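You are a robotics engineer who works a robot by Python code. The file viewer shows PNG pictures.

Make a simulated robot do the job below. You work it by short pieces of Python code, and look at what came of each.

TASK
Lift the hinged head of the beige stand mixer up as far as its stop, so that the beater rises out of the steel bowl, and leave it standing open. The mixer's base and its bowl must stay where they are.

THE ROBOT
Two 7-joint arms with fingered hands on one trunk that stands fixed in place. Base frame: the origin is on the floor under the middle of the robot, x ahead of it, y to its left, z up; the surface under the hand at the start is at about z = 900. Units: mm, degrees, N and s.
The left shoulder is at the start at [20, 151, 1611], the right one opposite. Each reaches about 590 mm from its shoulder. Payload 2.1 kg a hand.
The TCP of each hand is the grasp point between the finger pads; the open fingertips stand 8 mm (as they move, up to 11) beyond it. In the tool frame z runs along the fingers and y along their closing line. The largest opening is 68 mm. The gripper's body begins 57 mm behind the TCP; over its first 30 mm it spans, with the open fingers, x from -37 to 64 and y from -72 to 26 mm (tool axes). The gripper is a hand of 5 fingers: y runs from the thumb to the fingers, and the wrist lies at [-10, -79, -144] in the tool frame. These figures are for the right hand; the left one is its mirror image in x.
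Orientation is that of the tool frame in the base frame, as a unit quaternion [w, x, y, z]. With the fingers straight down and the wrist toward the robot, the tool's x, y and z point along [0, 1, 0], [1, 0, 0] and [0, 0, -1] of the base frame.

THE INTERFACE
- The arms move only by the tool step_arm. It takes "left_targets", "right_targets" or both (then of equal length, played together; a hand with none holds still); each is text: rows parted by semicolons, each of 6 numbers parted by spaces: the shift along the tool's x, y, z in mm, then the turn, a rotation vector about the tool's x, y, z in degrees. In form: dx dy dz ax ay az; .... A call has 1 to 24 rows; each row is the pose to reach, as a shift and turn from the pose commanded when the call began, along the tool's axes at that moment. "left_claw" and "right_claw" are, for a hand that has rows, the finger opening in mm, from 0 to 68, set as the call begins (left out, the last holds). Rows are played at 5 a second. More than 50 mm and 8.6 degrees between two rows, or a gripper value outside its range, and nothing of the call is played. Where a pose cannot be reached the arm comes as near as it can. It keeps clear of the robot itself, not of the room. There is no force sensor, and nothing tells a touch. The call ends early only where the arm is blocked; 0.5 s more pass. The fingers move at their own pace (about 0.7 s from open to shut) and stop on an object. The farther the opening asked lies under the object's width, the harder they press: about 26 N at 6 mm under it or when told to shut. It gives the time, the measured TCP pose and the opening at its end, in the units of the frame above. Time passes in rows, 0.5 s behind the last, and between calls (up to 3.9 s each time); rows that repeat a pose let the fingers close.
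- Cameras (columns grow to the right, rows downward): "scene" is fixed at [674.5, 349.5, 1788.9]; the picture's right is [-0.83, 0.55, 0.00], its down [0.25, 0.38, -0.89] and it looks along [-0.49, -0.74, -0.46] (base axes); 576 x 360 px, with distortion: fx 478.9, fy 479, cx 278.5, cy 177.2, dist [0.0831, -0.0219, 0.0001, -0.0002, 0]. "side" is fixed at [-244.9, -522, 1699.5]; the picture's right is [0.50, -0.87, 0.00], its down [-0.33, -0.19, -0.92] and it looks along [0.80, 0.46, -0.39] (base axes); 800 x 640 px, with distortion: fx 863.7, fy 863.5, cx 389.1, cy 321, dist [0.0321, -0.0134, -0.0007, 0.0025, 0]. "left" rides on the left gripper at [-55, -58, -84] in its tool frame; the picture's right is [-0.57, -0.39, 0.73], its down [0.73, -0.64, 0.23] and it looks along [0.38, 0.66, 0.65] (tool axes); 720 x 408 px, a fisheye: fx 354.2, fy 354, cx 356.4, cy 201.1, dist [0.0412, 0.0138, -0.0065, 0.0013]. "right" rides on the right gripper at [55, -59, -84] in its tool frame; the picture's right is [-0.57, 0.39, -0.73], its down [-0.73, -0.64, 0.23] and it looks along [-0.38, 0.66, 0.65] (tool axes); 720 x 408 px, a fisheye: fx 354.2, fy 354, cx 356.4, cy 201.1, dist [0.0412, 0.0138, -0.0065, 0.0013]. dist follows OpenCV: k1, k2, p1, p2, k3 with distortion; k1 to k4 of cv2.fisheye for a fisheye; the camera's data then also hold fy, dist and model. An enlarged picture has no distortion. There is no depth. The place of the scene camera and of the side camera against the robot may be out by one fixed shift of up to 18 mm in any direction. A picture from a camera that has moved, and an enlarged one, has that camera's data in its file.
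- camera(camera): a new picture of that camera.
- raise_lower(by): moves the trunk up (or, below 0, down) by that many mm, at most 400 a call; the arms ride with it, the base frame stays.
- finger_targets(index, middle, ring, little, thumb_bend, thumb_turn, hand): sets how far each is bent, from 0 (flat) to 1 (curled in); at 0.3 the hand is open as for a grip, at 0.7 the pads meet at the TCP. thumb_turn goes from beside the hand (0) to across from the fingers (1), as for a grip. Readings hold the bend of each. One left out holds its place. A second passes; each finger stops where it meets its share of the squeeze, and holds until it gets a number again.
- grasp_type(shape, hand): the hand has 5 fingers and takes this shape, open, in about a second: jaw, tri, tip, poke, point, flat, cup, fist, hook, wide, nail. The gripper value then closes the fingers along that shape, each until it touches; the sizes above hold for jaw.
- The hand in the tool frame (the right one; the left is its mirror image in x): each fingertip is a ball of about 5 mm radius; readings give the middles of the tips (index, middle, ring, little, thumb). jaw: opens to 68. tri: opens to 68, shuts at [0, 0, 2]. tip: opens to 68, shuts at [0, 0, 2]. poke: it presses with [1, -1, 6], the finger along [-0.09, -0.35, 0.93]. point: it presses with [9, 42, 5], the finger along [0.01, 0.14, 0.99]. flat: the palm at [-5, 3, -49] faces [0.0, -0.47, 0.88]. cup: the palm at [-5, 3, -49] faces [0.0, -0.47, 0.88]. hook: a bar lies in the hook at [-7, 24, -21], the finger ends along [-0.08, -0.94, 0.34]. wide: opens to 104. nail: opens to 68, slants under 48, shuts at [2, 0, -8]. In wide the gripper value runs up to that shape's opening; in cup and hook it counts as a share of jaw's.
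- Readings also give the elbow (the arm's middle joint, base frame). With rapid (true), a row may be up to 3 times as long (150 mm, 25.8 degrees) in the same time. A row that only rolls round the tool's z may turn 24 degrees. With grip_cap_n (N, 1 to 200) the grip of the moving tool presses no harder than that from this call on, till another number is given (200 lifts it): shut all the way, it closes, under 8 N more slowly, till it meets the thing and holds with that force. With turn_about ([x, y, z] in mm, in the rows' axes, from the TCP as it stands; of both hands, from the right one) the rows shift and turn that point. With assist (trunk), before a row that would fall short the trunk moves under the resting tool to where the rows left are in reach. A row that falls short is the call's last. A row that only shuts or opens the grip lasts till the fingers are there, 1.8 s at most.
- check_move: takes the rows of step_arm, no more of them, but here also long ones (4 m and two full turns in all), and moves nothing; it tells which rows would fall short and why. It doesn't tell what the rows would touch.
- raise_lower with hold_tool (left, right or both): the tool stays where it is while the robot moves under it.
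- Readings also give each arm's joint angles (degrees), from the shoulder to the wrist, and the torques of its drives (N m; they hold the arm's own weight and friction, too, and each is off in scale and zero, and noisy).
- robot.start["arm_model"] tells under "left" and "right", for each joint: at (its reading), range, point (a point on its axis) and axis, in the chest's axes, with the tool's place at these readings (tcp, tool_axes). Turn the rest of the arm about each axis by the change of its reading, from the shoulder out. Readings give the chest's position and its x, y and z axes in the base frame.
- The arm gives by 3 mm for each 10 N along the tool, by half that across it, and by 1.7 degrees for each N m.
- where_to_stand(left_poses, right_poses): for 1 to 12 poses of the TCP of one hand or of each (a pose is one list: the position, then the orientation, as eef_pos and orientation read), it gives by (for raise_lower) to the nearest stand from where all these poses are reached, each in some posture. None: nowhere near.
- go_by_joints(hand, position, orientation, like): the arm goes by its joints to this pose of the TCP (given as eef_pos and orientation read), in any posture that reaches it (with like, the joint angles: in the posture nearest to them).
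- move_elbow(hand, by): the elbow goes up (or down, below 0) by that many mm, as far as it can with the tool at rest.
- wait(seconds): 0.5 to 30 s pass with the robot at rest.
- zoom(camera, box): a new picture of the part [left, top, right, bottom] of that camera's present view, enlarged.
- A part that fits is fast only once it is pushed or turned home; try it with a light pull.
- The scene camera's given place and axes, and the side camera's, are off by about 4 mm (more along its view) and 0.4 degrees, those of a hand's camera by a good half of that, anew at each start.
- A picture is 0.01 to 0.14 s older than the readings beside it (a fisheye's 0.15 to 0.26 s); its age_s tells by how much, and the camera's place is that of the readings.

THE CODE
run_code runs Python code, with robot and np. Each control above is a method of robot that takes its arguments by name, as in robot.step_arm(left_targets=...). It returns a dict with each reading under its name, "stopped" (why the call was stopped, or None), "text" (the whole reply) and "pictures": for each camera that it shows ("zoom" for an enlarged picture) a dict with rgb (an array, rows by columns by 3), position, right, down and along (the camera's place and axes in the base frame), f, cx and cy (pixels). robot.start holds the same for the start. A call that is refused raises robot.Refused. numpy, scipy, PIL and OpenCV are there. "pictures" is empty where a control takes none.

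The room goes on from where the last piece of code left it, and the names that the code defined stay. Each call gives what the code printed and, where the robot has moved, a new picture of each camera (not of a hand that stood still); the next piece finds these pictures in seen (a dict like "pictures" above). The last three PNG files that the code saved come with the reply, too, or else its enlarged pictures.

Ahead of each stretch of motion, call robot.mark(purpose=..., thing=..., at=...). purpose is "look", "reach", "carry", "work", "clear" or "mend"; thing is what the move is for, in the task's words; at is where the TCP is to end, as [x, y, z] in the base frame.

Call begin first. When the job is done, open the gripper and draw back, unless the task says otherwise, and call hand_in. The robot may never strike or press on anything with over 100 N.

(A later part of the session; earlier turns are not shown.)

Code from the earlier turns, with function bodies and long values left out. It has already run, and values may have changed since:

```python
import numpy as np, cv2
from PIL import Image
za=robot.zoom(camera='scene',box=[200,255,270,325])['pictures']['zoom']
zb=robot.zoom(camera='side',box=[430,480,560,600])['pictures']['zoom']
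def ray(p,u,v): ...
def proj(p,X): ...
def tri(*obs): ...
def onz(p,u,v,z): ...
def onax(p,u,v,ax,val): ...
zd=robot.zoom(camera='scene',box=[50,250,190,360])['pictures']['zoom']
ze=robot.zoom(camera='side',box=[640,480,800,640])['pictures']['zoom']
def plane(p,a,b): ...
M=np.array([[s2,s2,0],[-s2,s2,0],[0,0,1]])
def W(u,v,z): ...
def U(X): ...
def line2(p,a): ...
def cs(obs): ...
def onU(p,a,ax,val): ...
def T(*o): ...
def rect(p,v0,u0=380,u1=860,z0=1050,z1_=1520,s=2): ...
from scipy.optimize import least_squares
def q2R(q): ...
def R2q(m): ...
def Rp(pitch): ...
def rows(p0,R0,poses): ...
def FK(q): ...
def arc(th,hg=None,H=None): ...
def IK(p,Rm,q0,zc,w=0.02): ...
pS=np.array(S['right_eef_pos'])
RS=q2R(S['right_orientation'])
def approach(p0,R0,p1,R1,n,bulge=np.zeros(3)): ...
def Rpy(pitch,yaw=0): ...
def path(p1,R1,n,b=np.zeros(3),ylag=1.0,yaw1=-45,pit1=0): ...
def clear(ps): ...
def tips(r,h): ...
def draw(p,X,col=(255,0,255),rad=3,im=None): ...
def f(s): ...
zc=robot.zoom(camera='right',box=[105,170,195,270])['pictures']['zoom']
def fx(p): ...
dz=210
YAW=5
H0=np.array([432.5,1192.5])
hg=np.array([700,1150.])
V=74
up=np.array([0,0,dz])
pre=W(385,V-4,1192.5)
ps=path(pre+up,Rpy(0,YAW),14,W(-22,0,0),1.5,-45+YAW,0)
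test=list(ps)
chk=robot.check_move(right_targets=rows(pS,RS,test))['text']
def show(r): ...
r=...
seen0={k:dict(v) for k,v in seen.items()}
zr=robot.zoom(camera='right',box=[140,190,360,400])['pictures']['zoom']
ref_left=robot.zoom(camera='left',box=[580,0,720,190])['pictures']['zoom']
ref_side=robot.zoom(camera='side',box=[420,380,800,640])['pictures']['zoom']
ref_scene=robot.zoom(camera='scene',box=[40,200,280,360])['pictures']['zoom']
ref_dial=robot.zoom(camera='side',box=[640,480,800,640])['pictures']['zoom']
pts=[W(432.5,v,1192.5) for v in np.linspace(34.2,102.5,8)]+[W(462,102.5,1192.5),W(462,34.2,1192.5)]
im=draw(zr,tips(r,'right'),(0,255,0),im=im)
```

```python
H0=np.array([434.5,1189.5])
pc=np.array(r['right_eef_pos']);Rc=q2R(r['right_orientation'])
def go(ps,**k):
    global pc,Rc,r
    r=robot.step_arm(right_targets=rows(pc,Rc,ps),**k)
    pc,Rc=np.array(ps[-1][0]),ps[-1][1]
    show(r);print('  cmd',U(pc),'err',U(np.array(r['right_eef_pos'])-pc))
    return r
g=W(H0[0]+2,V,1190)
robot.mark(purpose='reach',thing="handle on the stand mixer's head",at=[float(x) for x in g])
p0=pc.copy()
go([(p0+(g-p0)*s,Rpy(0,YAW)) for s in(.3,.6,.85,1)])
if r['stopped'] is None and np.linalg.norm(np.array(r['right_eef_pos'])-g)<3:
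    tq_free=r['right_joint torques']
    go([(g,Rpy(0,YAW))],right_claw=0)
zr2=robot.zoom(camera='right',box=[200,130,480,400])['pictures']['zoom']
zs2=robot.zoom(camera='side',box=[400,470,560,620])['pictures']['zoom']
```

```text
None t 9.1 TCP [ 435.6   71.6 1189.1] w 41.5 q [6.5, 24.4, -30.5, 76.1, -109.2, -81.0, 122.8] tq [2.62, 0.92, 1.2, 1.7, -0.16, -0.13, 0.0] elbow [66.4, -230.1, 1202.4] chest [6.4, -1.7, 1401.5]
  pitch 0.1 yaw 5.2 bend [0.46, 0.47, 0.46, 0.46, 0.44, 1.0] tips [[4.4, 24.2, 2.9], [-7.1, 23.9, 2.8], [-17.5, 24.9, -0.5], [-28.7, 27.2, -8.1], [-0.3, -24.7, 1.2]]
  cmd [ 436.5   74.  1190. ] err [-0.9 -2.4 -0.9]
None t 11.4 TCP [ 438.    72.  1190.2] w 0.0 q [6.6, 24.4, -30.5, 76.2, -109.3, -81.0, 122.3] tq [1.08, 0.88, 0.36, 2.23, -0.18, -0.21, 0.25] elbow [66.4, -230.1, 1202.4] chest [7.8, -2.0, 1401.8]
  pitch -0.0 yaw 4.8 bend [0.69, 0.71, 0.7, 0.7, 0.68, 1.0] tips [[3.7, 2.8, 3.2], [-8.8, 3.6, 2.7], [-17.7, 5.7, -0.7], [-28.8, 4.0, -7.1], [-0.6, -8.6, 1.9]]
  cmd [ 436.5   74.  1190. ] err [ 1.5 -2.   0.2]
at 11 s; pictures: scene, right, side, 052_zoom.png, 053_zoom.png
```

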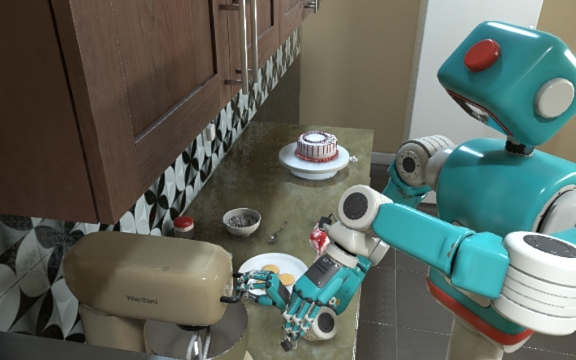

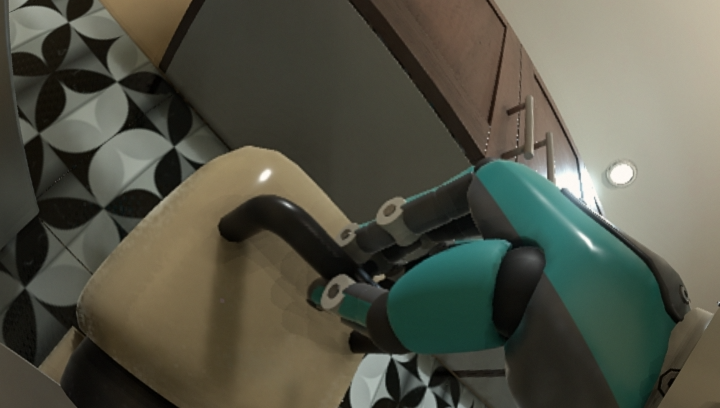

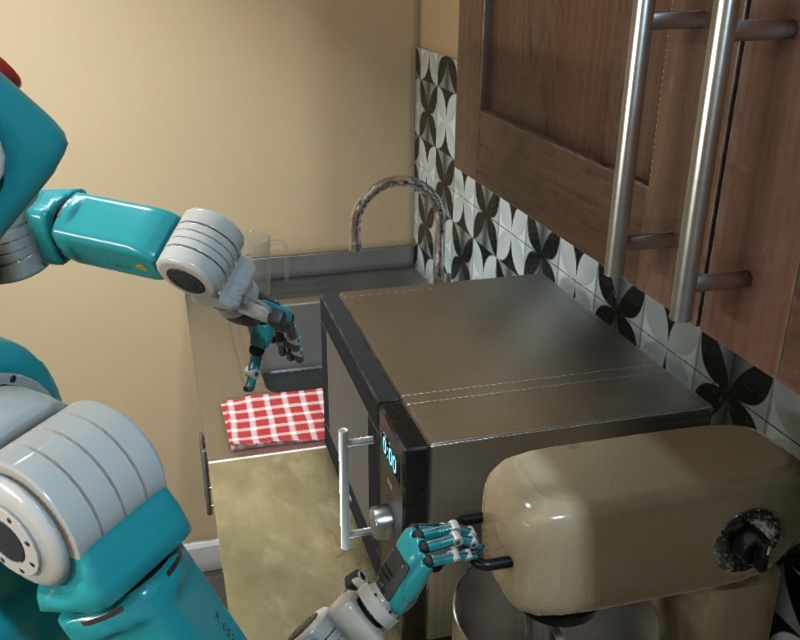

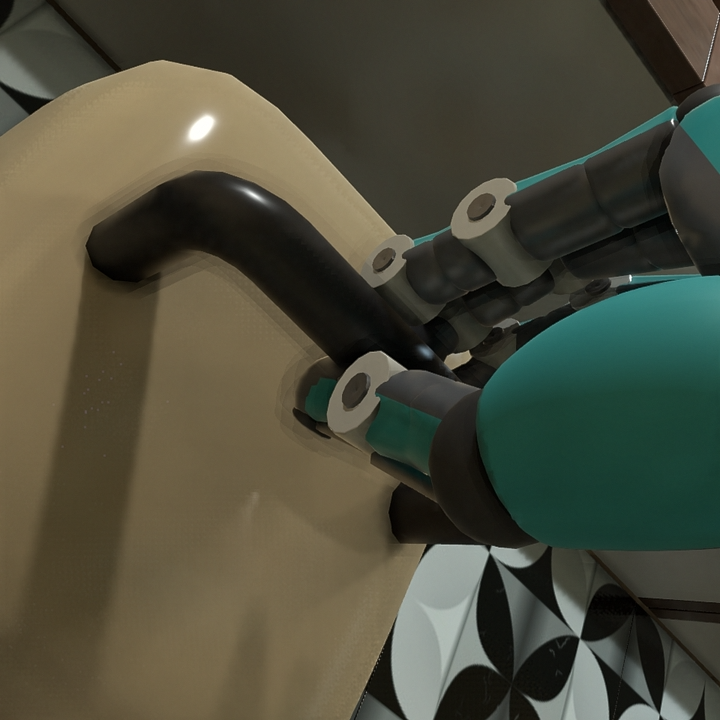

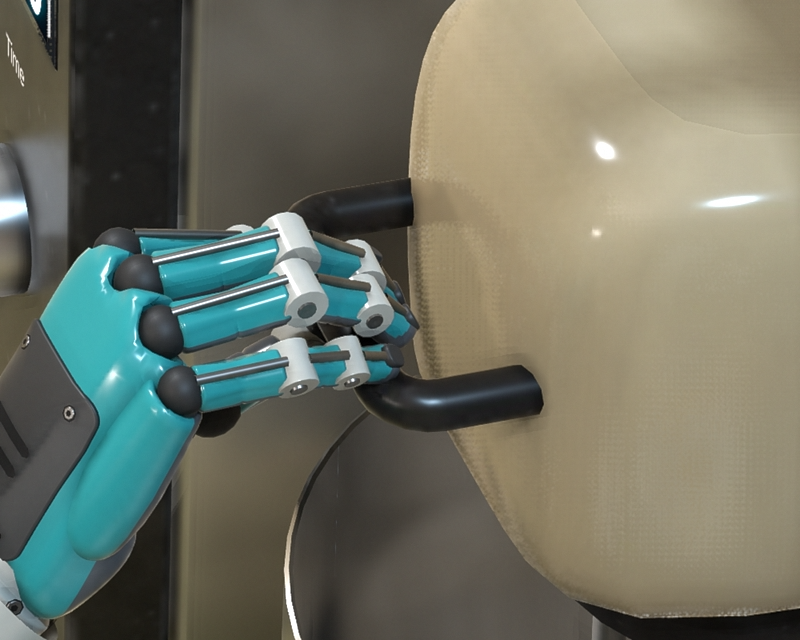

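```python
hg=np.array([705,1145.])
def pose(th,pit=None,dr=0):
    pit=0.2*th if pit is None else pit
    h=arc(th,hg,H0);e=(h-hg)/np.linalg.norm(h-hg);h=h+dr*e
    Rm=Rpy(pit,YAW)
    return W(h[0],V,h[1])+Rp(pit)@np.array([0,0.5,3.5]),Rm
ps=[pose(t) for t in(1,2.5,4.5,7,9.5,11,12)]
robot.mark(purpose='work',thing="hinged head of the stand mixer",at=[float(x) for x in pose(55)[0]])
go(ps)
s1=robot.zoom(camera='side',box=[420,380,800,640])['pictures']['zoom']
d1=robot.zoom(camera='side',box=[640,480,800,640])['pictures']['zoom']
c1=robot.zoom(camera='scene',box=[40,200,280,360])['pictures']['zoom']
```

```text
None t 13.3 TCP [ 454.2   72.  1244.8] w 0.0 q [5.0, 29.6, -25.0, 94.7, -100.7, -71.4, 108.7] tq [5.74, 1.64, 1.72, 4.68, -1.58, -0.23, 0.37] elbow [63.4, -249.8, 1208.2] chest [10.1, -4.9, 1401.6]
  pitch 2.0 yaw 5.1 bend [0.71, 0.72, 0.71, 0.71, 0.65, 1.0] tips [[4.7, 0.4, 2.0], [-6.3, 1.4, 0.9], [-17.9, 2.1, -0.5], [-27.9, 3.1, -8.3], [-0.1, -9.9, 1.5]]
  cmd [ 453.2   74.  1245.1] err [ 1.1 -2.  -0.3]
at 13 s; pictures: scene, right, side, 056_zoom.png, 057_zoom.png, 058_zoom.png
```

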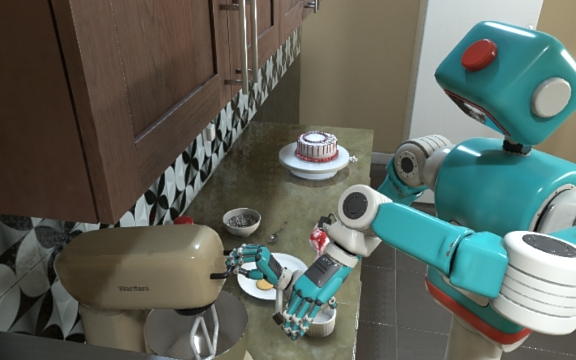

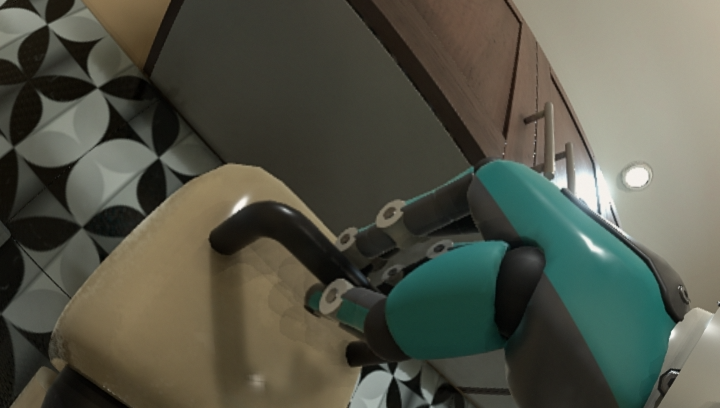

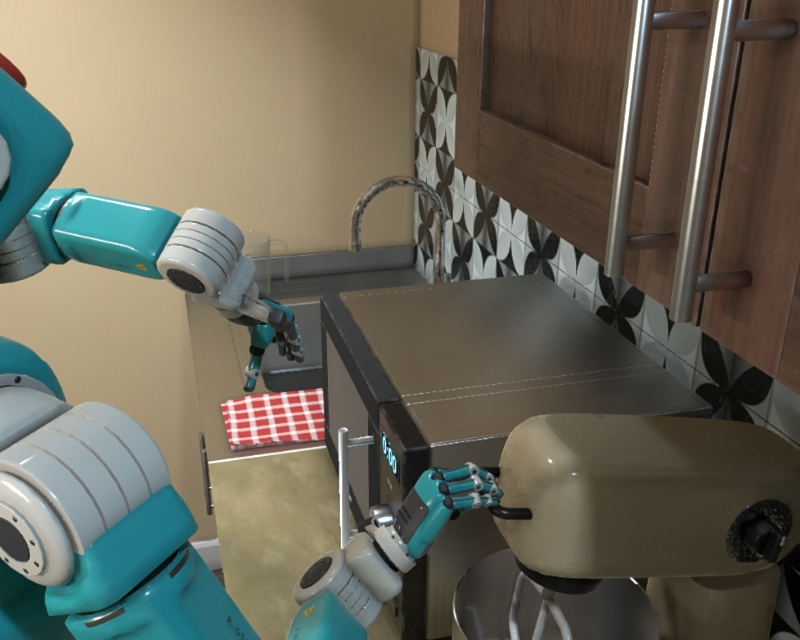

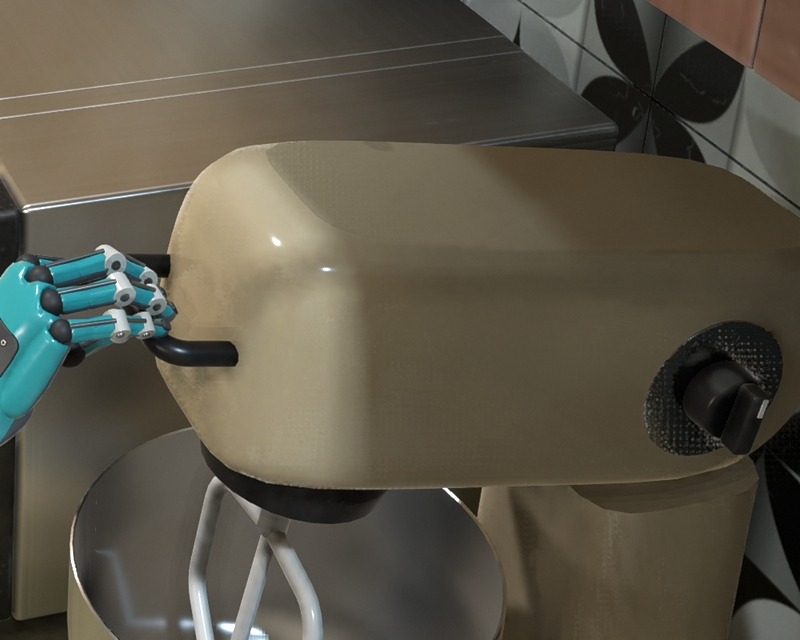

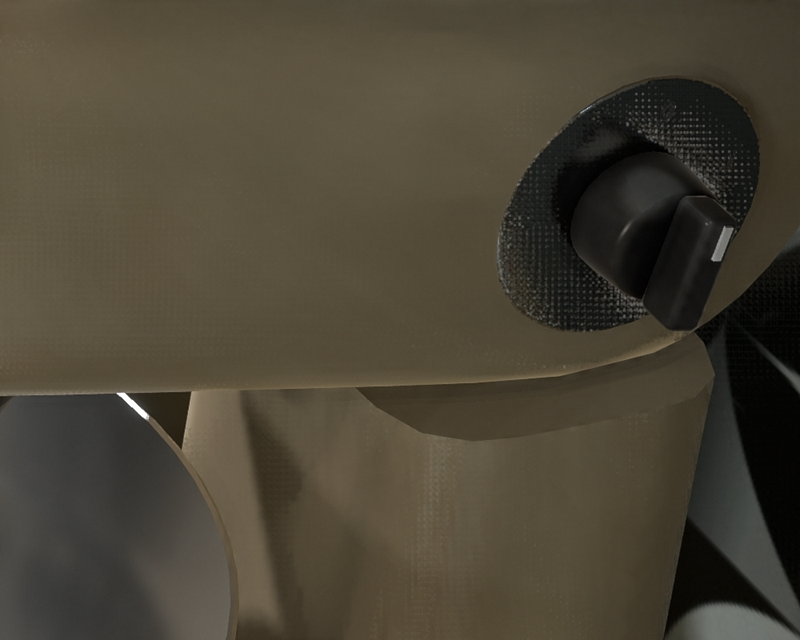

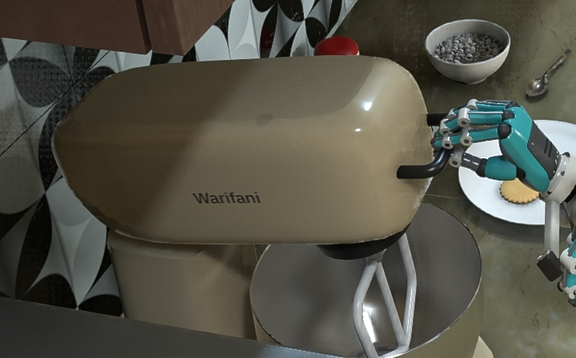

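```python
def feat(p,uv,v): return onU(fx(p),uv,1,v)[[0,2]]
def featp(p,uv,v):
    o,d=line2(fx(p),uv);return (o+d*(v-o[1])/d[1])[[0,2]]
A=[featp(ref_dial,(581,241),10),featp(ref_dial,(667.5,282),-18),featp(ref_side,(193,455),34.2),featp(ref_scene,(423,223),102),featp(ref_scene,(211,213),127),featp(ref_scene,(279,233),127),featp(ref_scene,(298,154),111)]
B=[featp(d1,(628.5,204),10),featp(d1,(722.5,244),-18),featp(s1,(233,353),34.2),featp(c1,(400,172),102),featp(c1,(192.5,193),127),featp(c1,(259,203),127),featp(c1,(264,121),111)]
def fit(A,B):
    def f(x): return np.concatenate([arc(x[2],x[:2],a)-b for a,b in zip(A,B)])
    s=least_squares(f,[705,1145,10]);return s.x.round(1),s.fun.round(1)
print(np.round(A,1),np.round(B,1));print(fit(A,B));print(fit(A[:3],B[:3]));print(fit(A[3:],B[3:]))
def wrench(r,tq0=None):
    q=np.array(r['right_joint angles']);t,Rm,_=FK(q);J=np.zeros((3,7))
    for i in range(7):
        d=np.zeros(7);d[i]=.01;J[:,i]=(FK(q+d)[0]-t)/np.radians(.01)/1000
    return J
J=wrench(r);print((M.T@J).round(3))
```

```text
[[ 681.9 1191.1]
 [ 682.1 1200.3]
 [ 461.4 1192.5]
 [ 460.3 1190.5]
 [ 627.5 1192.8]
 [ 571.2 1182.4]
 [ 554.3 1250.4]] [[ 692.9 1199.2]
 [ 694.7 1208.1]
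 [ 476.1 1240.6]
 [ 476.  1238.5]
 [ 640.5 1210.9]
 [ 584.3 1210.4]
 [ 578.8 1277.9]]
(array([ 730.3, 1130.9,   10.4]), array([ 0.6, -0.4,  0.7, -0.2,  0.8, -0.6, -0.6, -0.3, -0.1, -0.5, -1.3,
       -0.2, -0. ,  2.2]))
(array([ 731.2, 1135.4,   10.5]), array([-0.1, -0.1, -0. ,  0.1,  0.1, -0. ]))
(array([ 730. , 1127.3,   10.3]), array([-0.1, -0.7,  0.4, -0.7, -0.8, -0.5,  0.4,  1.9]))
[[ 0.105  0.119  0.185 -0.112  0.073  0.004 -0.008]
 [ 0.106 -0.134 -0.221  0.074 -0.035  0.155  0.023]
 [ 0.346  0.114  0.162  0.234 -0.126 -0.052  0.008]]
at 13 s; pictures: none, as the robot has not moved
```

```python
hg=np.array([731,1132.])
def pitf(th): return float(np.interp(th,[10.4,50],[2.4,22]))
def pose(th,dr=0,off=(2.8,3.5)):
    pit=pitf(th)
    h=arc(th,hg,H0);e=(h-hg)/np.linalg.norm(h-hg);h=h+dr*e
    return W(h[0],V,h[1])+Rp(pit)@np.array([0,off[0],off[1]]),Rpy(pit,YAW)
print(U(pose(10.4)[0]),U(pc))
print(robot.check_move(right_targets=rows(pc,Rc,[pose(t) for t in range(12,72,4)]))['text'][:200])
go([pose(t) for t in(12,14.5,17,19.5,22,24.5,27,29,30.7,32)])
s2=robot.zoom(camera='side',box=[420,300,800,640])['pictures']['zoom']
d2=robot.zoom(camera='side',box=[640,480,800,640])['pictures']['zoom']
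c2=robot.zoom(camera='scene',box=[10,170,290,360])['pictures']['zoom']
```

```text
[ 453.4   74.  1244.7] [ 453.2   74.  1245.1]
every row is in reach
right fingertips at the last pose, as now bent (base frame): [[534.0, -425.0, 1431.0], [527.0, -432.0, 1432.0], [519.0, -441.0, 1433.0], [507.0, -444.0, 1437.0], [528.0, -425.0, 
None t 15.7 TCP [ 516.5   73.2 1339.7] w 0.0 q [16.6, 34.3, -11.5, 108.8, -64.2, -55.7, 76.2] tq [8.01, 3.39, 3.17, 5.77, -1.57, 0.67, 0.19] elbow [95.2, -272.3, 1231.6] chest [10.1, -5.9, 1401.2]
  pitch 12.7 yaw 4.9 bend [0.71, 0.72, 0.72, 0.72, 0.65, 1.0] tips [[4.7, 0.4, 2.0], [-7.5, 1.2, 0.9], [-17.0, 1.0, 0.2], [-28.2, 3.2, -9.5], [0.1, -9.4, 2.4]]
  cmd [ 514.1   74.  1339.8] err [ 2.5 -0.8 -0.1]
at 16 s; pictures: scene, right, side, 062_zoom.png, 063_zoom.png, 064_zoom.png
```

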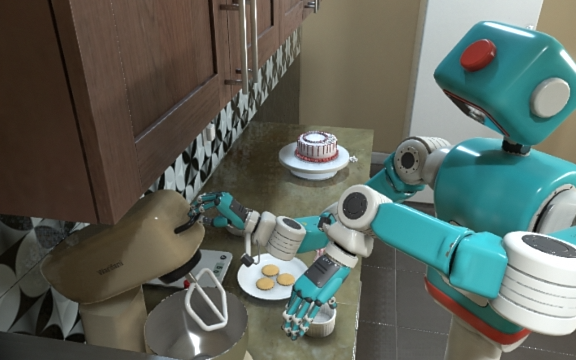

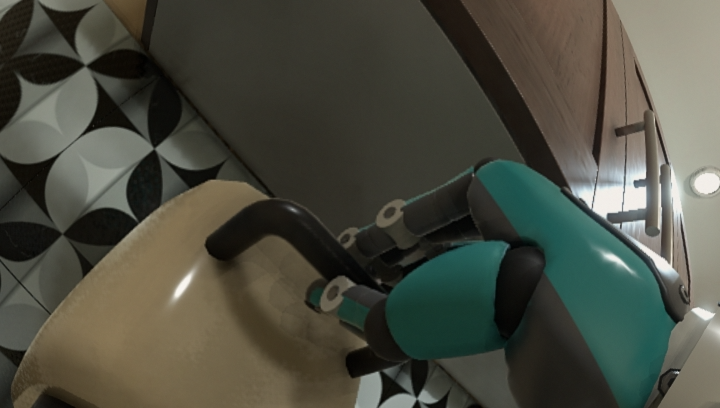

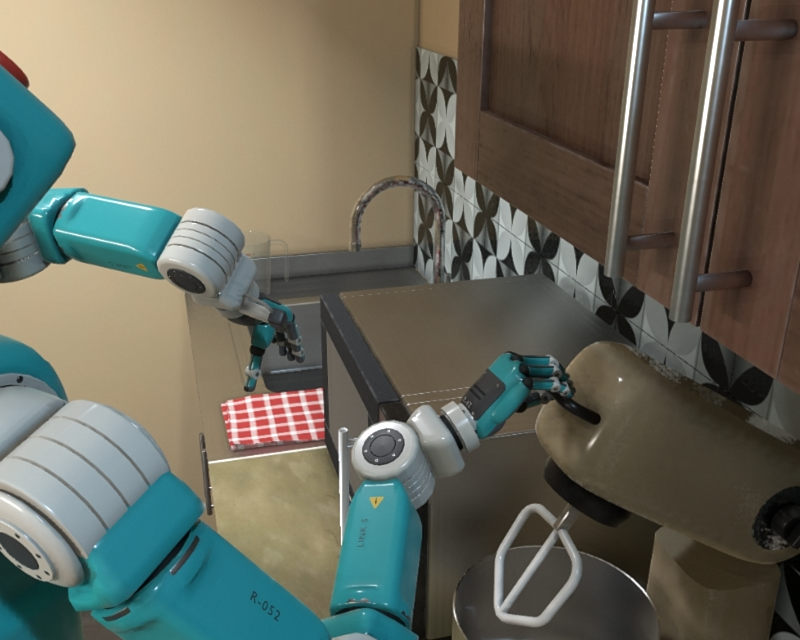

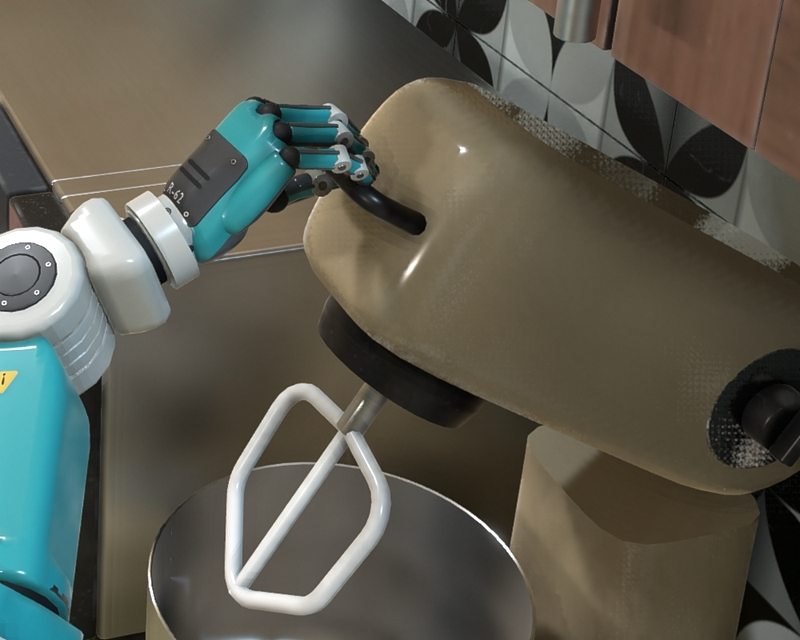

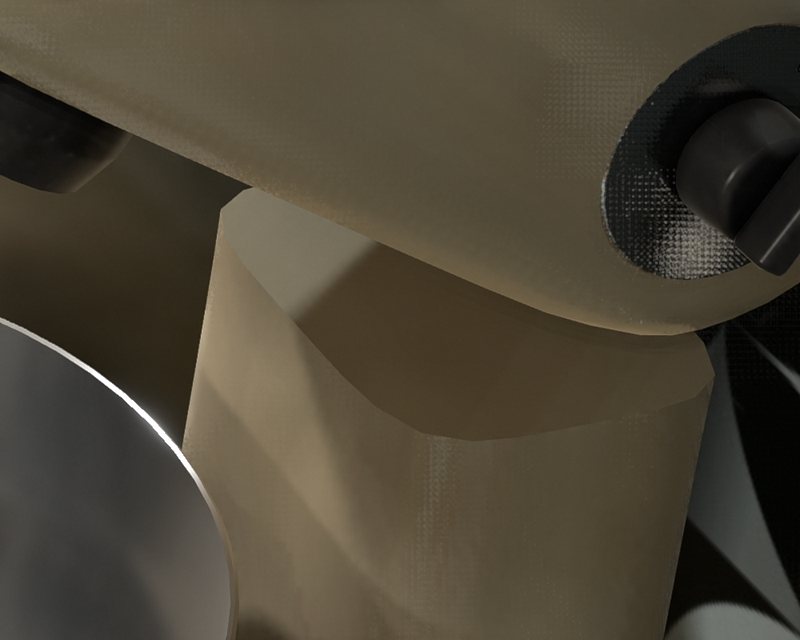

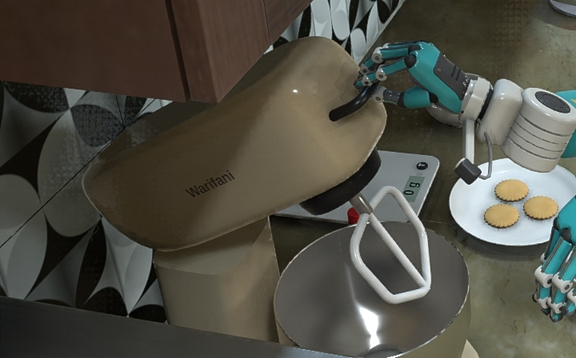

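```python
A2=[A[2],A[3],A[4],A[5],featp(ref_dial,(645,366),-18)]
B2=[featp(s2,(421,225),34.2),featp(c2,(334,114),102),featp(c2,(185,190),127),featp(c2,(235,178),127),featp(d2,(775,274),-18)]
print(np.round(B2,1));print(fit(A2,B2))
def T2(*o): return T(*[(fx(p),u,v) for p,u,v in o])
print('beater tip',T2((s2,236,592),(c2,426,288)),'beater top',T2((s2,347,428),(c2,366,213)))
print('beater upper corner',T2((s2,300,391),(c2,352,255)),T2((s2,300,391),(c2,390,192)))
print('bowl rim',T2((s2,148,570),(c2,469,280)))
def force(r):
    # rough hand force from torques: gravity of the arm modelled by point masses fitted to free poses
    return None
# base tracker: column edge & bowl rim shift in the side zoom
def gray(p): return cv2.cvtColor(p['rgb'],cv2.COLOR_RGB2GRAY).astype(np.float32)
def shift(pa,pb,box,m=25):
    l,t,rr,bb=box;ga=cv2.GaussianBlur(gray(pa),(0,0),1.2);gb=cv2.GaussianBlur(gray(pb),(0,0),1.2)
    def gr(g): return np.hypot(cv2.Sobel(g,cv2.CV_32F,1,0),cv2.Sobel(g,cv2.CV_32F,0,1))
    ga,gb=gr(ga),gr(gb)
    res=cv2.matchTemplate(gb[t-m:bb+m,l-m:rr+m],ga[t:bb,l:rr],cv2.TM_CCOEFF_NORMED);_,mx,_,loc=cv2.minMaxLoc(res)
    return loc[0]-m,loc[1]-m,round(mx,2)
print(shift(d1,d2,(140,400,260,600)),shift(d1,d2,(420,400,690,470)))
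for p,nm in((ref_scene,'s0'),):pass
im=draw(fx(s2),[W(*arc(t,hg,H0)[[0]],34.2,arc(t,hg,H0)[1]) for t in(32,40,50,60)])
Image.fromarray(im).save('a.png')
```

```text
[[ 532.4 1325.1]
 [ 530.8 1326.3]
 [ 676.2 1239.2]
 [ 622.5 1261.3]
 [ 710.6 1196.8]]
(array([ 731.8, 1133.4,   31.9]), array([ 1.1,  1.4,  0.6, -1. , -1.5, -0.2, -1.2, -1.4,  1.1,  1.3]))
beater tip (array([ 469. ,   68.4, 1102.7]), [0.1, 0.1]) beater top (array([ 524.5,   70.5, 1191.5]), [0.0, 0.0])
beater upper corner (array([ 521.1,  118.8, 1181.5]), [0.0, 0.0]) (array([ 497.4,   69.2, 1219.7]), [0.9, 0.9])
bowl rim (array([ 422.4,   71.3, 1124.9]), [0.2, 0.2])
(0, 1, 0.7) (0, 0, 0.92)
at 16 s; pictures: a.png
```

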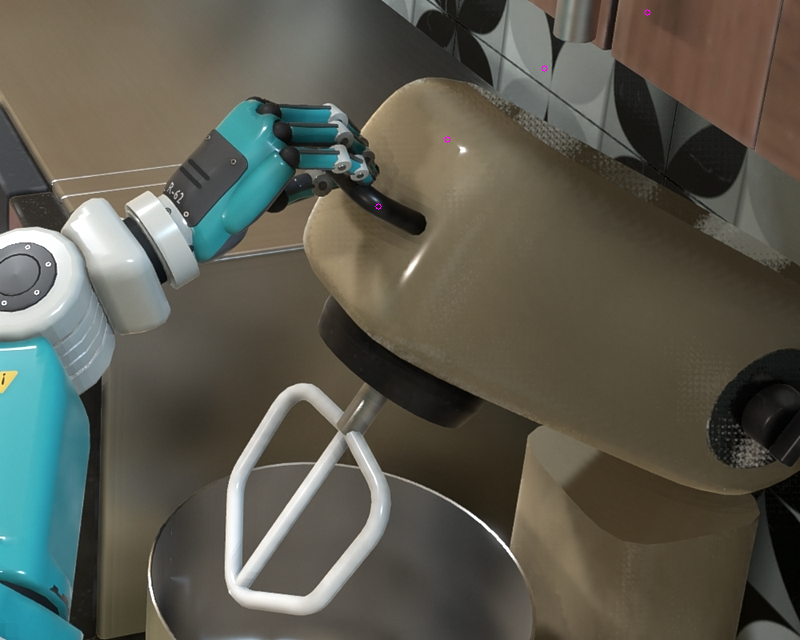

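```python
hg=np.array([731.5,1133.])
bt=[arc(-31.9,hg,np.array([469,1102.7])),arc(-31.9,hg,np.array([524.5,1191.5]))]
def head_angle(p,lo,hi):
    g=cv2.GaussianBlur(gray(p),(0,0),1.5);best=[]
    ss=np.linspace(.2,.85,30)[:,None]
    for th in np.arange(lo,hi,.1):
        a_,b_=arc(th,hg,bt[0]),arc(th,hg,bt[1]);d=(b_-a_)/np.linalg.norm(b_-a_);n=np.array([d[1],-d[0]])
        vals=[]
        for o in(0,-1.5,1.5,-6.5,6.5):
            L=a_+(b_-a_)*ss+o*n
            px=proj(fx(p),(M@np.stack([L[:,0],np.full(len(L),69.3),L[:,1]])).T).astype(np.float32)
            vals.append(cv2.remap(g,px[:,:1],px[:,1:],cv2.INTER_LINEAR).ravel())
        best.append((np.mean((vals[0]+vals[1]+vals[2])/3-(vals[3]+vals[4])/2),th))
    b=max(best);return round(float(b[1]),1),round(float(b[0]))
print('test',head_angle(s2,25,40),head_angle(c2,25,40))
def dF(ra,rb,th):
    J=M.T@wrench(rb);dt=np.array(rb['right_joint torques'])-np.array(ra['right_joint torques'])
    F=np.linalg.lstsq(J.T,dt,rcond=None)[0];h=arc(th,hg,H0)-hg;e=h/np.linalg.norm(h);t=np.array([e[1],-e[0]])
    return round(float(F[[0,2]]@t),1),round(float(F[[0,2]]@e),1),round(float(F[1]),1)
def look(th):
    global sv,dv,cv_
    sv=robot.zoom(camera='side',box=[420,300,800,640])['pictures']['zoom']
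    dv=robot.zoom(camera='side',box=[640,480,800,640])['pictures']['zoom']
    cv_=robot.zoom(camera='scene',box=[10,170,290,360])['pictures']['zoom']
    return head_angle(sv,th-6,th+4),head_angle(cv_,th-6,th+4),shift(d2,dv,(190,200,460,470))
a0=head_angle(s2,25,40)
if abs(a0[0]-31.9)<.6:
    th=39;prev=r
    go([pose(t) for t in(33.5,35.5,37.5,39)])
    L=look(th);print(th,L,dF(prev,r,th))
    last=L[0][0]
    while th<50 and abs(last-th)<1.2 and max(abs(L[2][0]),abs(L[2][1]))<=2:
        prev=r;th+=2
        go([pose(th)])
        L=look(th);F=dF(prev,r,th);print(th,L,F)
        if L[0][0]-last<1.4 or F[0]>4 or abs(F[1])>6 or r['stopped']:break
        last=L[0][0]
```

```text
test (32.1, 123) (32.7, 91)
None t 16.9 TCP [ 541.5   73.3 1365.1] w 0.0 q [24.3, 36.3, -9.9, 106.3, -51.7, -54.2, 67.5] tq [8.94, 4.16, 3.68, 6.58, -1.73, 1.15, 0.22] elbow [120.5, -277.5, 1248.1] chest [12.3, -6.5, 1400.5]
  pitch 16.4 yaw 5.2 bend [0.71, 0.72, 0.72, 0.72, 0.65, 1.0] tips [[4.7, 0.4, 2.0], [-7.5, 1.2, 0.9], [-17.8, 0.8, -0.9], [-28.2, 3.2, -9.5], [0.1, -9.4, 2.4]]
  cmd [ 540.4   74.  1365.5] err [ 1.1 -0.7 -0.4]
39 ((39.0, 131), (39.7, 84), (0, 0, 0.92)) (1.6, 2.3, -0.1)
None t 17.5 TCP [ 550.5   72.1 1371.6] w 0.0 q [26.9, 36.9, -9.6, 104.8, -47.9, -53.9, 65.3] tq [9.22, 4.41, 3.97, 6.67, -1.68, 1.25, 0.23] elbow [123.6, -279.2, 1253.2] chest [12.6, -6.3, 1400.5]
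  pitch 17.5 yaw 5.3 bend [0.71, 0.72, 0.72, 0.72, 0.65, 1.0] tips [[4.7, 0.4, 2.0], [-7.5, 1.2, 0.9], [-17.8, 0.8, -0.9], [-28.2, 3.2, -9.5], [0.1, -9.4, 2.4]]
  cmd [ 548.6   74.  1372.1] err [ 1.9 -1.9 -0.5]
41 ((41.0, 128), (41.7, 78), (0, 0, 0.93)) (1.1, 0.1, -0.0)
None t 18.1 TCP [ 557.4   72.8 1378. ] w 0.0 q [29.3, 37.5, -9.7, 102.7, -45.3, -53.0, 63.9] tq [9.69, 4.48, 4.2, 6.43, -1.62, 1.28, 0.21] elbow [127.5, -281.7, 1261.5] chest [13.6, -6.0, 1401.5]
  pitch 18.2 yaw 5.2 bend [0.71, 0.72, 0.72, 0.72, 0.65, 1.0] tips [[4.7, 0.4, 2.0], [-6.6, 1.0, 1.6], [-17.8, 0.8, -0.9], [-28.2, 3.2, -9.5], [0.1, -9.4, 2.4]]
  cmd [ 557.    74.  1378.4] err [ 0.4 -1.2 -0.4]
43 ((42.9, 125), (43.7, 72), (0, 0, 0.93)) (3.0, -1.1, 1.2)
None t 18.8 TCP [ 566.8   72.  1384.7] w 0.0 q [32.5, 37.7, -9.9, 100.5, -42.3, -53.0, 61.7] tq [10.56, 4.45, 3.86, 6.57, -1.7, 1.37, 0.18] elbow [136.7, -282.7, 1266.9] chest [14.1, -6.5, 1401.5]
  pitch 19.6 yaw 4.8 bend [0.71, 0.72, 0.72, 0.72, 0.65, 1.0] tips [[4.7, 0.4, 2.0], [-6.6, 1.0, 1.6], [-17.8, 0.8, -0.9], [-28.2, 3.2, -9.5], [0.1, -9.4, 2.4]]
  cmd [ 565.7   74.  1384.4] err [ 1.1 -2.   0.3]
45 ((45.1, 121), (45.8, 66), (0, 0, 0.93)) (3.0, 0.0, 2.4)
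None t 19.4 TCP [ 576.4   73.8 1389.7] w 0.0 q [35.2, 38.2, -10.1, 97.9, -40.0, -52.0, 60.3] tq [9.77, 4.21, 3.73, 6.4, -1.46, 1.32, 0.18] elbow [142.1, -284.0, 1273.7] chest [13.9, -7.3, 1401.0]
  pitch 20.3 yaw 5.0 bend [0.71, 0.72, 0.72, 0.72, 0.65, 1.0] tips [[4.7, 0.4, 2.0], [-6.6, 1.0, 1.6], [-17.8, 0.8, -0.9], [-28.2, 3.2, -9.5], [0.1, -7.7, 2.1]]
  cmd [ 574.5   74.  1390.1] err [ 1.8 -0.2 -0.4]
47 ((47.2, 114), (47.9, 61), (0, 0, 0.94)) (-2.2, -0.6, -0.7)
None t 20.0 TCP [ 585.6   72.8 1396.9] w 0.0 q [38.1, 38.5, -10.4, 95.5, -37.0, -51.5, 58.5] tq [9.59, 3.95, 3.49, 6.56, -1.37, 1.45, 0.18] elbow [144.9, -283.2, 1281.5] chest [13.1, -6.1, 1400.9]
  pitch 21.4 yaw 5.1 bend [0.71, 0.72, 0.72, 0.72, 0.65, 1.0] tips [[4.7, 0.4, 2.0], [-6.6, 1.0, 1.6], [-18.2, 1.3, 0.2], [-28.2, 3.2, -9.5], [0.1, -7.7, 2.1]]
  cmd [ 583.6   74.  1395.5] err [ 2.1 -1.2  1.4]
49 ((49.3, 106), (49.9, 58), (0, 0, 0.94)) (-1.0, 0.2, 0.4)
None t 20.7 TCP [ 593.    73.3 1400.1] w 0.0 q [40.6, 38.5, -10.8, 91.9, -36.4, -49.5, 58.4] tq [12.98, 4.31, 4.48, 7.11, -1.95, 1.94, 0.25] elbow [150.4, -283.0, 1280.9] chest [11.6, -6.8, 1402.0]
  pitch 21.4 yaw 5.2 bend [0.72, 0.73, 0.72, 0.71, 0.65, 0.99] tips [[3.7, -0.6, 2.1], [-6.1, -1.8, 0.2], [-17.0, -0.9, -1.2], [-27.7, 3.0, -8.0], [1.2, -8.8, 2.1]]
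  cmd [ 592.8   74.  1400.7] err [ 0.2 -0.7 -0.6]
51 ((50.6, 99), (51.2, 56), (0, 0, 0.94)) (12.1, 2.0, 4.6)
at 21 s; pictures: scene, right, side, 091_zoom.png, 092_zoom.png, 093_zoom.png
```

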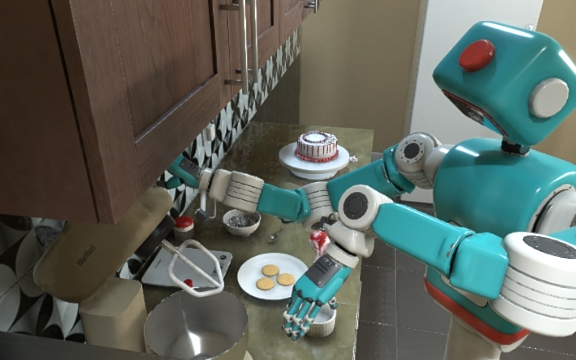

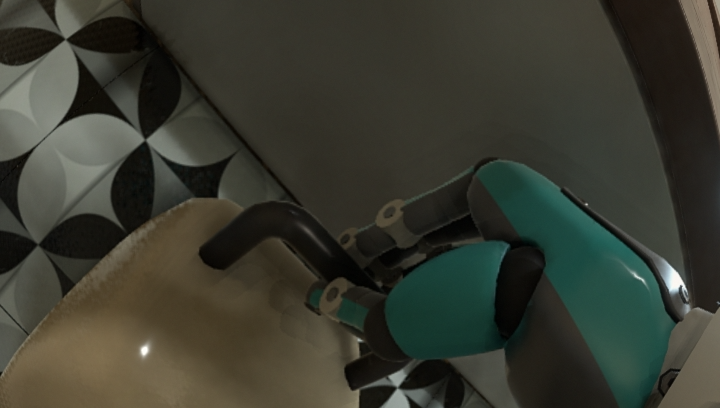

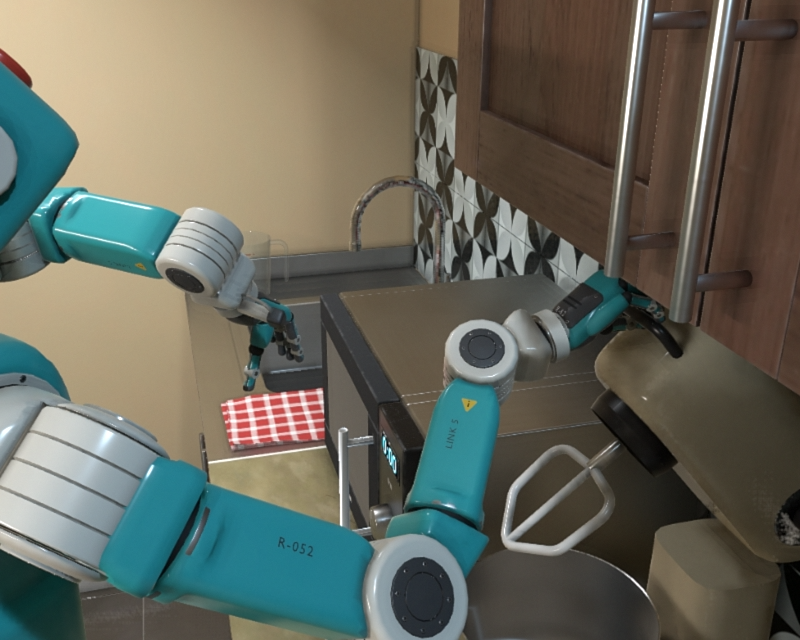

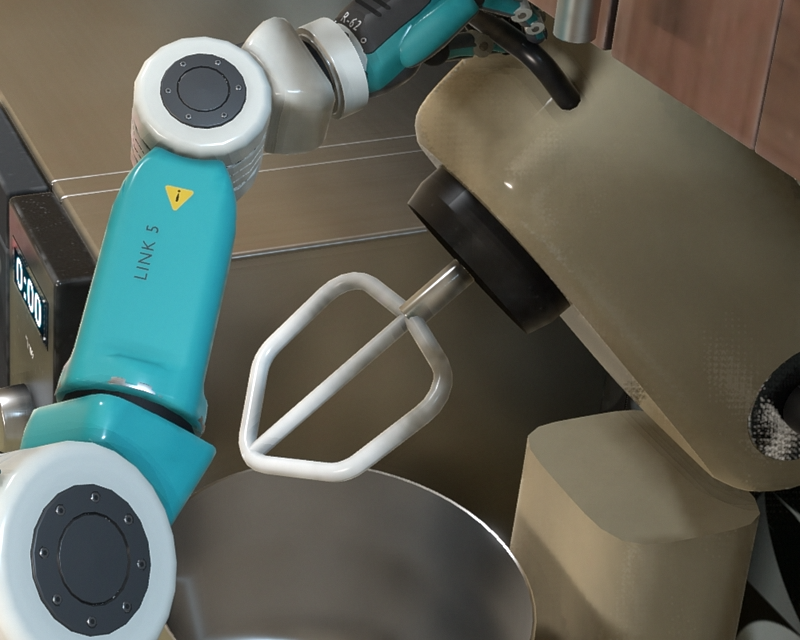

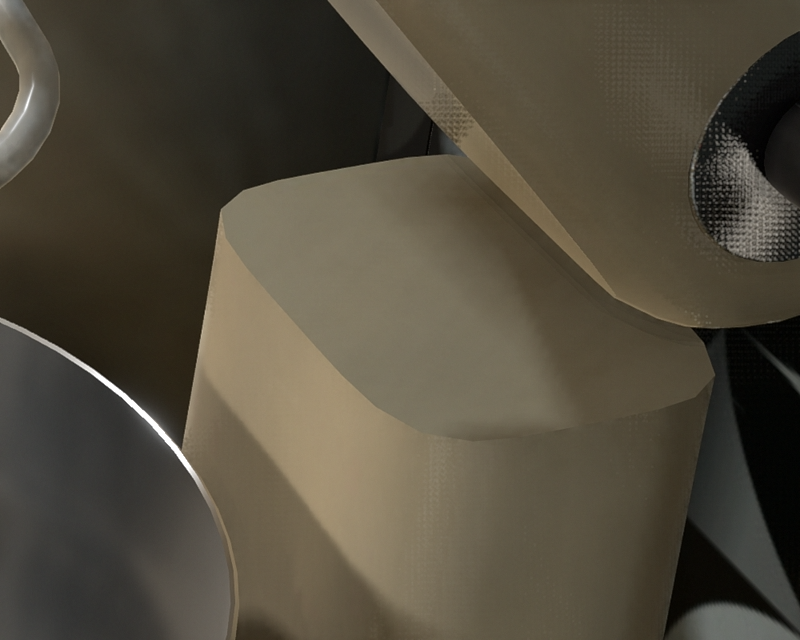

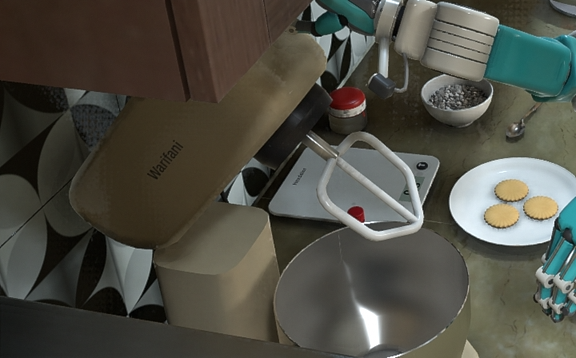

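```python
def rectu(p,u0,v0=60,v1=260,z0=1280,z1_=1470):
    vv,zz=np.meshgrid(np.arange(v1,v0,-1.),np.arange(z1_,z0,-1.))
    X=(M@np.stack([np.full(vv.size,u0),vv.ravel(),zz.ravel()])).T
    px=proj(p,X).astype(np.float32)
    return cv2.remap(gray(p),px[:,0].reshape(vv.shape),px[:,1].reshape(vv.shape),cv2.INTER_LINEAR)
sc=[]
for u0 in range(790,900,3):
    a_=rectu(seen['right'],u0,180,300,1330,1460);b_=rectu(seen0['right'],u0,180,300,1330,1460)
    sc.append((round(float(np.corrcoef(a_.ravel(),b_.ravel())[0,1]),2),u0))
print(sorted(sc)[-4:])
for uv in((74,180),(70,200),(85,225),(100,125)):print('head rear outline',onU(fx(cv_),uv,1,115))
zr3=robot.zoom(camera='right',box=[180,160,440,408])['pictures']['zoom']
zs3=robot.zoom(camera='side',box=[590,260,710,380])['pictures']['zoom']
```

```text
[(0.96, 853), (0.97, 844), (0.98, 847), (0.98, 850)]
head rear outline [ 804.5  115.  1221.8]
head rear outline [ 815.6  115.  1195.6]
head rear outline [ 806.5  115.  1165.5]
head rear outline [ 759.5  115.  1292.2]
at 21 s; pictures: 095_zoom.png, 096_zoom.png
```

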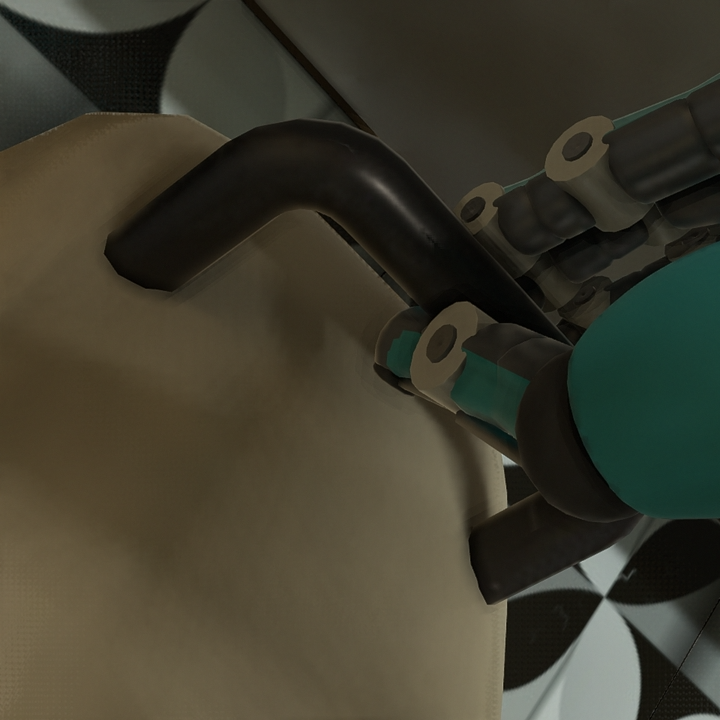

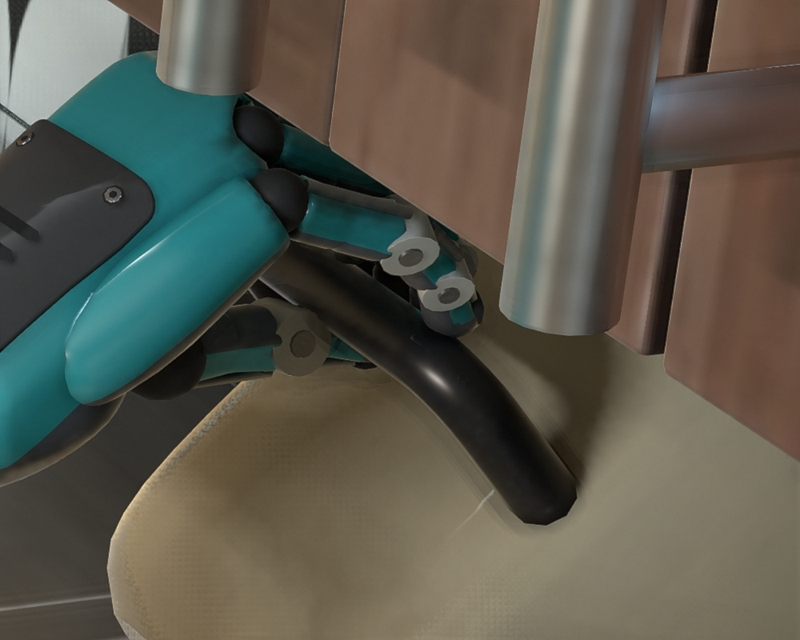

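```python
prev=r;th=51.8
robot.mark(purpose='work',thing="hinged head of the stand mixer, against its stop",at=[float(x) for x in pose(th)[0]])
go([pose(th)])
L=look(th);F=dF(prev,r,th);print(th,L,F)
```

```text
None t 21.5 TCP [ 595.7   74.2 1402.6] w 0.9 q [41.6, 38.5, -10.9, 90.5, -36.1, -48.8, 58.3] tq [14.62, 6.23, 5.93, 6.77, -2.2, 1.8, 0.19] elbow [153.8, -281.0, 1286.6] chest [11.8, -5.7, 1401.1]
  pitch 21.6 yaw 5.2 bend [0.74, 0.75, 0.73, 0.72, 0.62, 0.99] tips [[2.6, -5.2, 0.3], [-7.7, -3.8, -1.9], [-16.6, -2.0, -2.7], [-26.6, 2.3, -7.7], [0.2, -12.3, 1.7]]
  cmd [ 596.5   74.  1402.6] err [-0.8  0.2 -0. ]
51.8 ((50.6, 99), (51.2, 55), (0, 0, 0.94)) (7.4, 0.4, -1.5)
at 21 s; pictures: scene, side, 098_zoom.png, 099_zoom.png, 100_zoom.png
```

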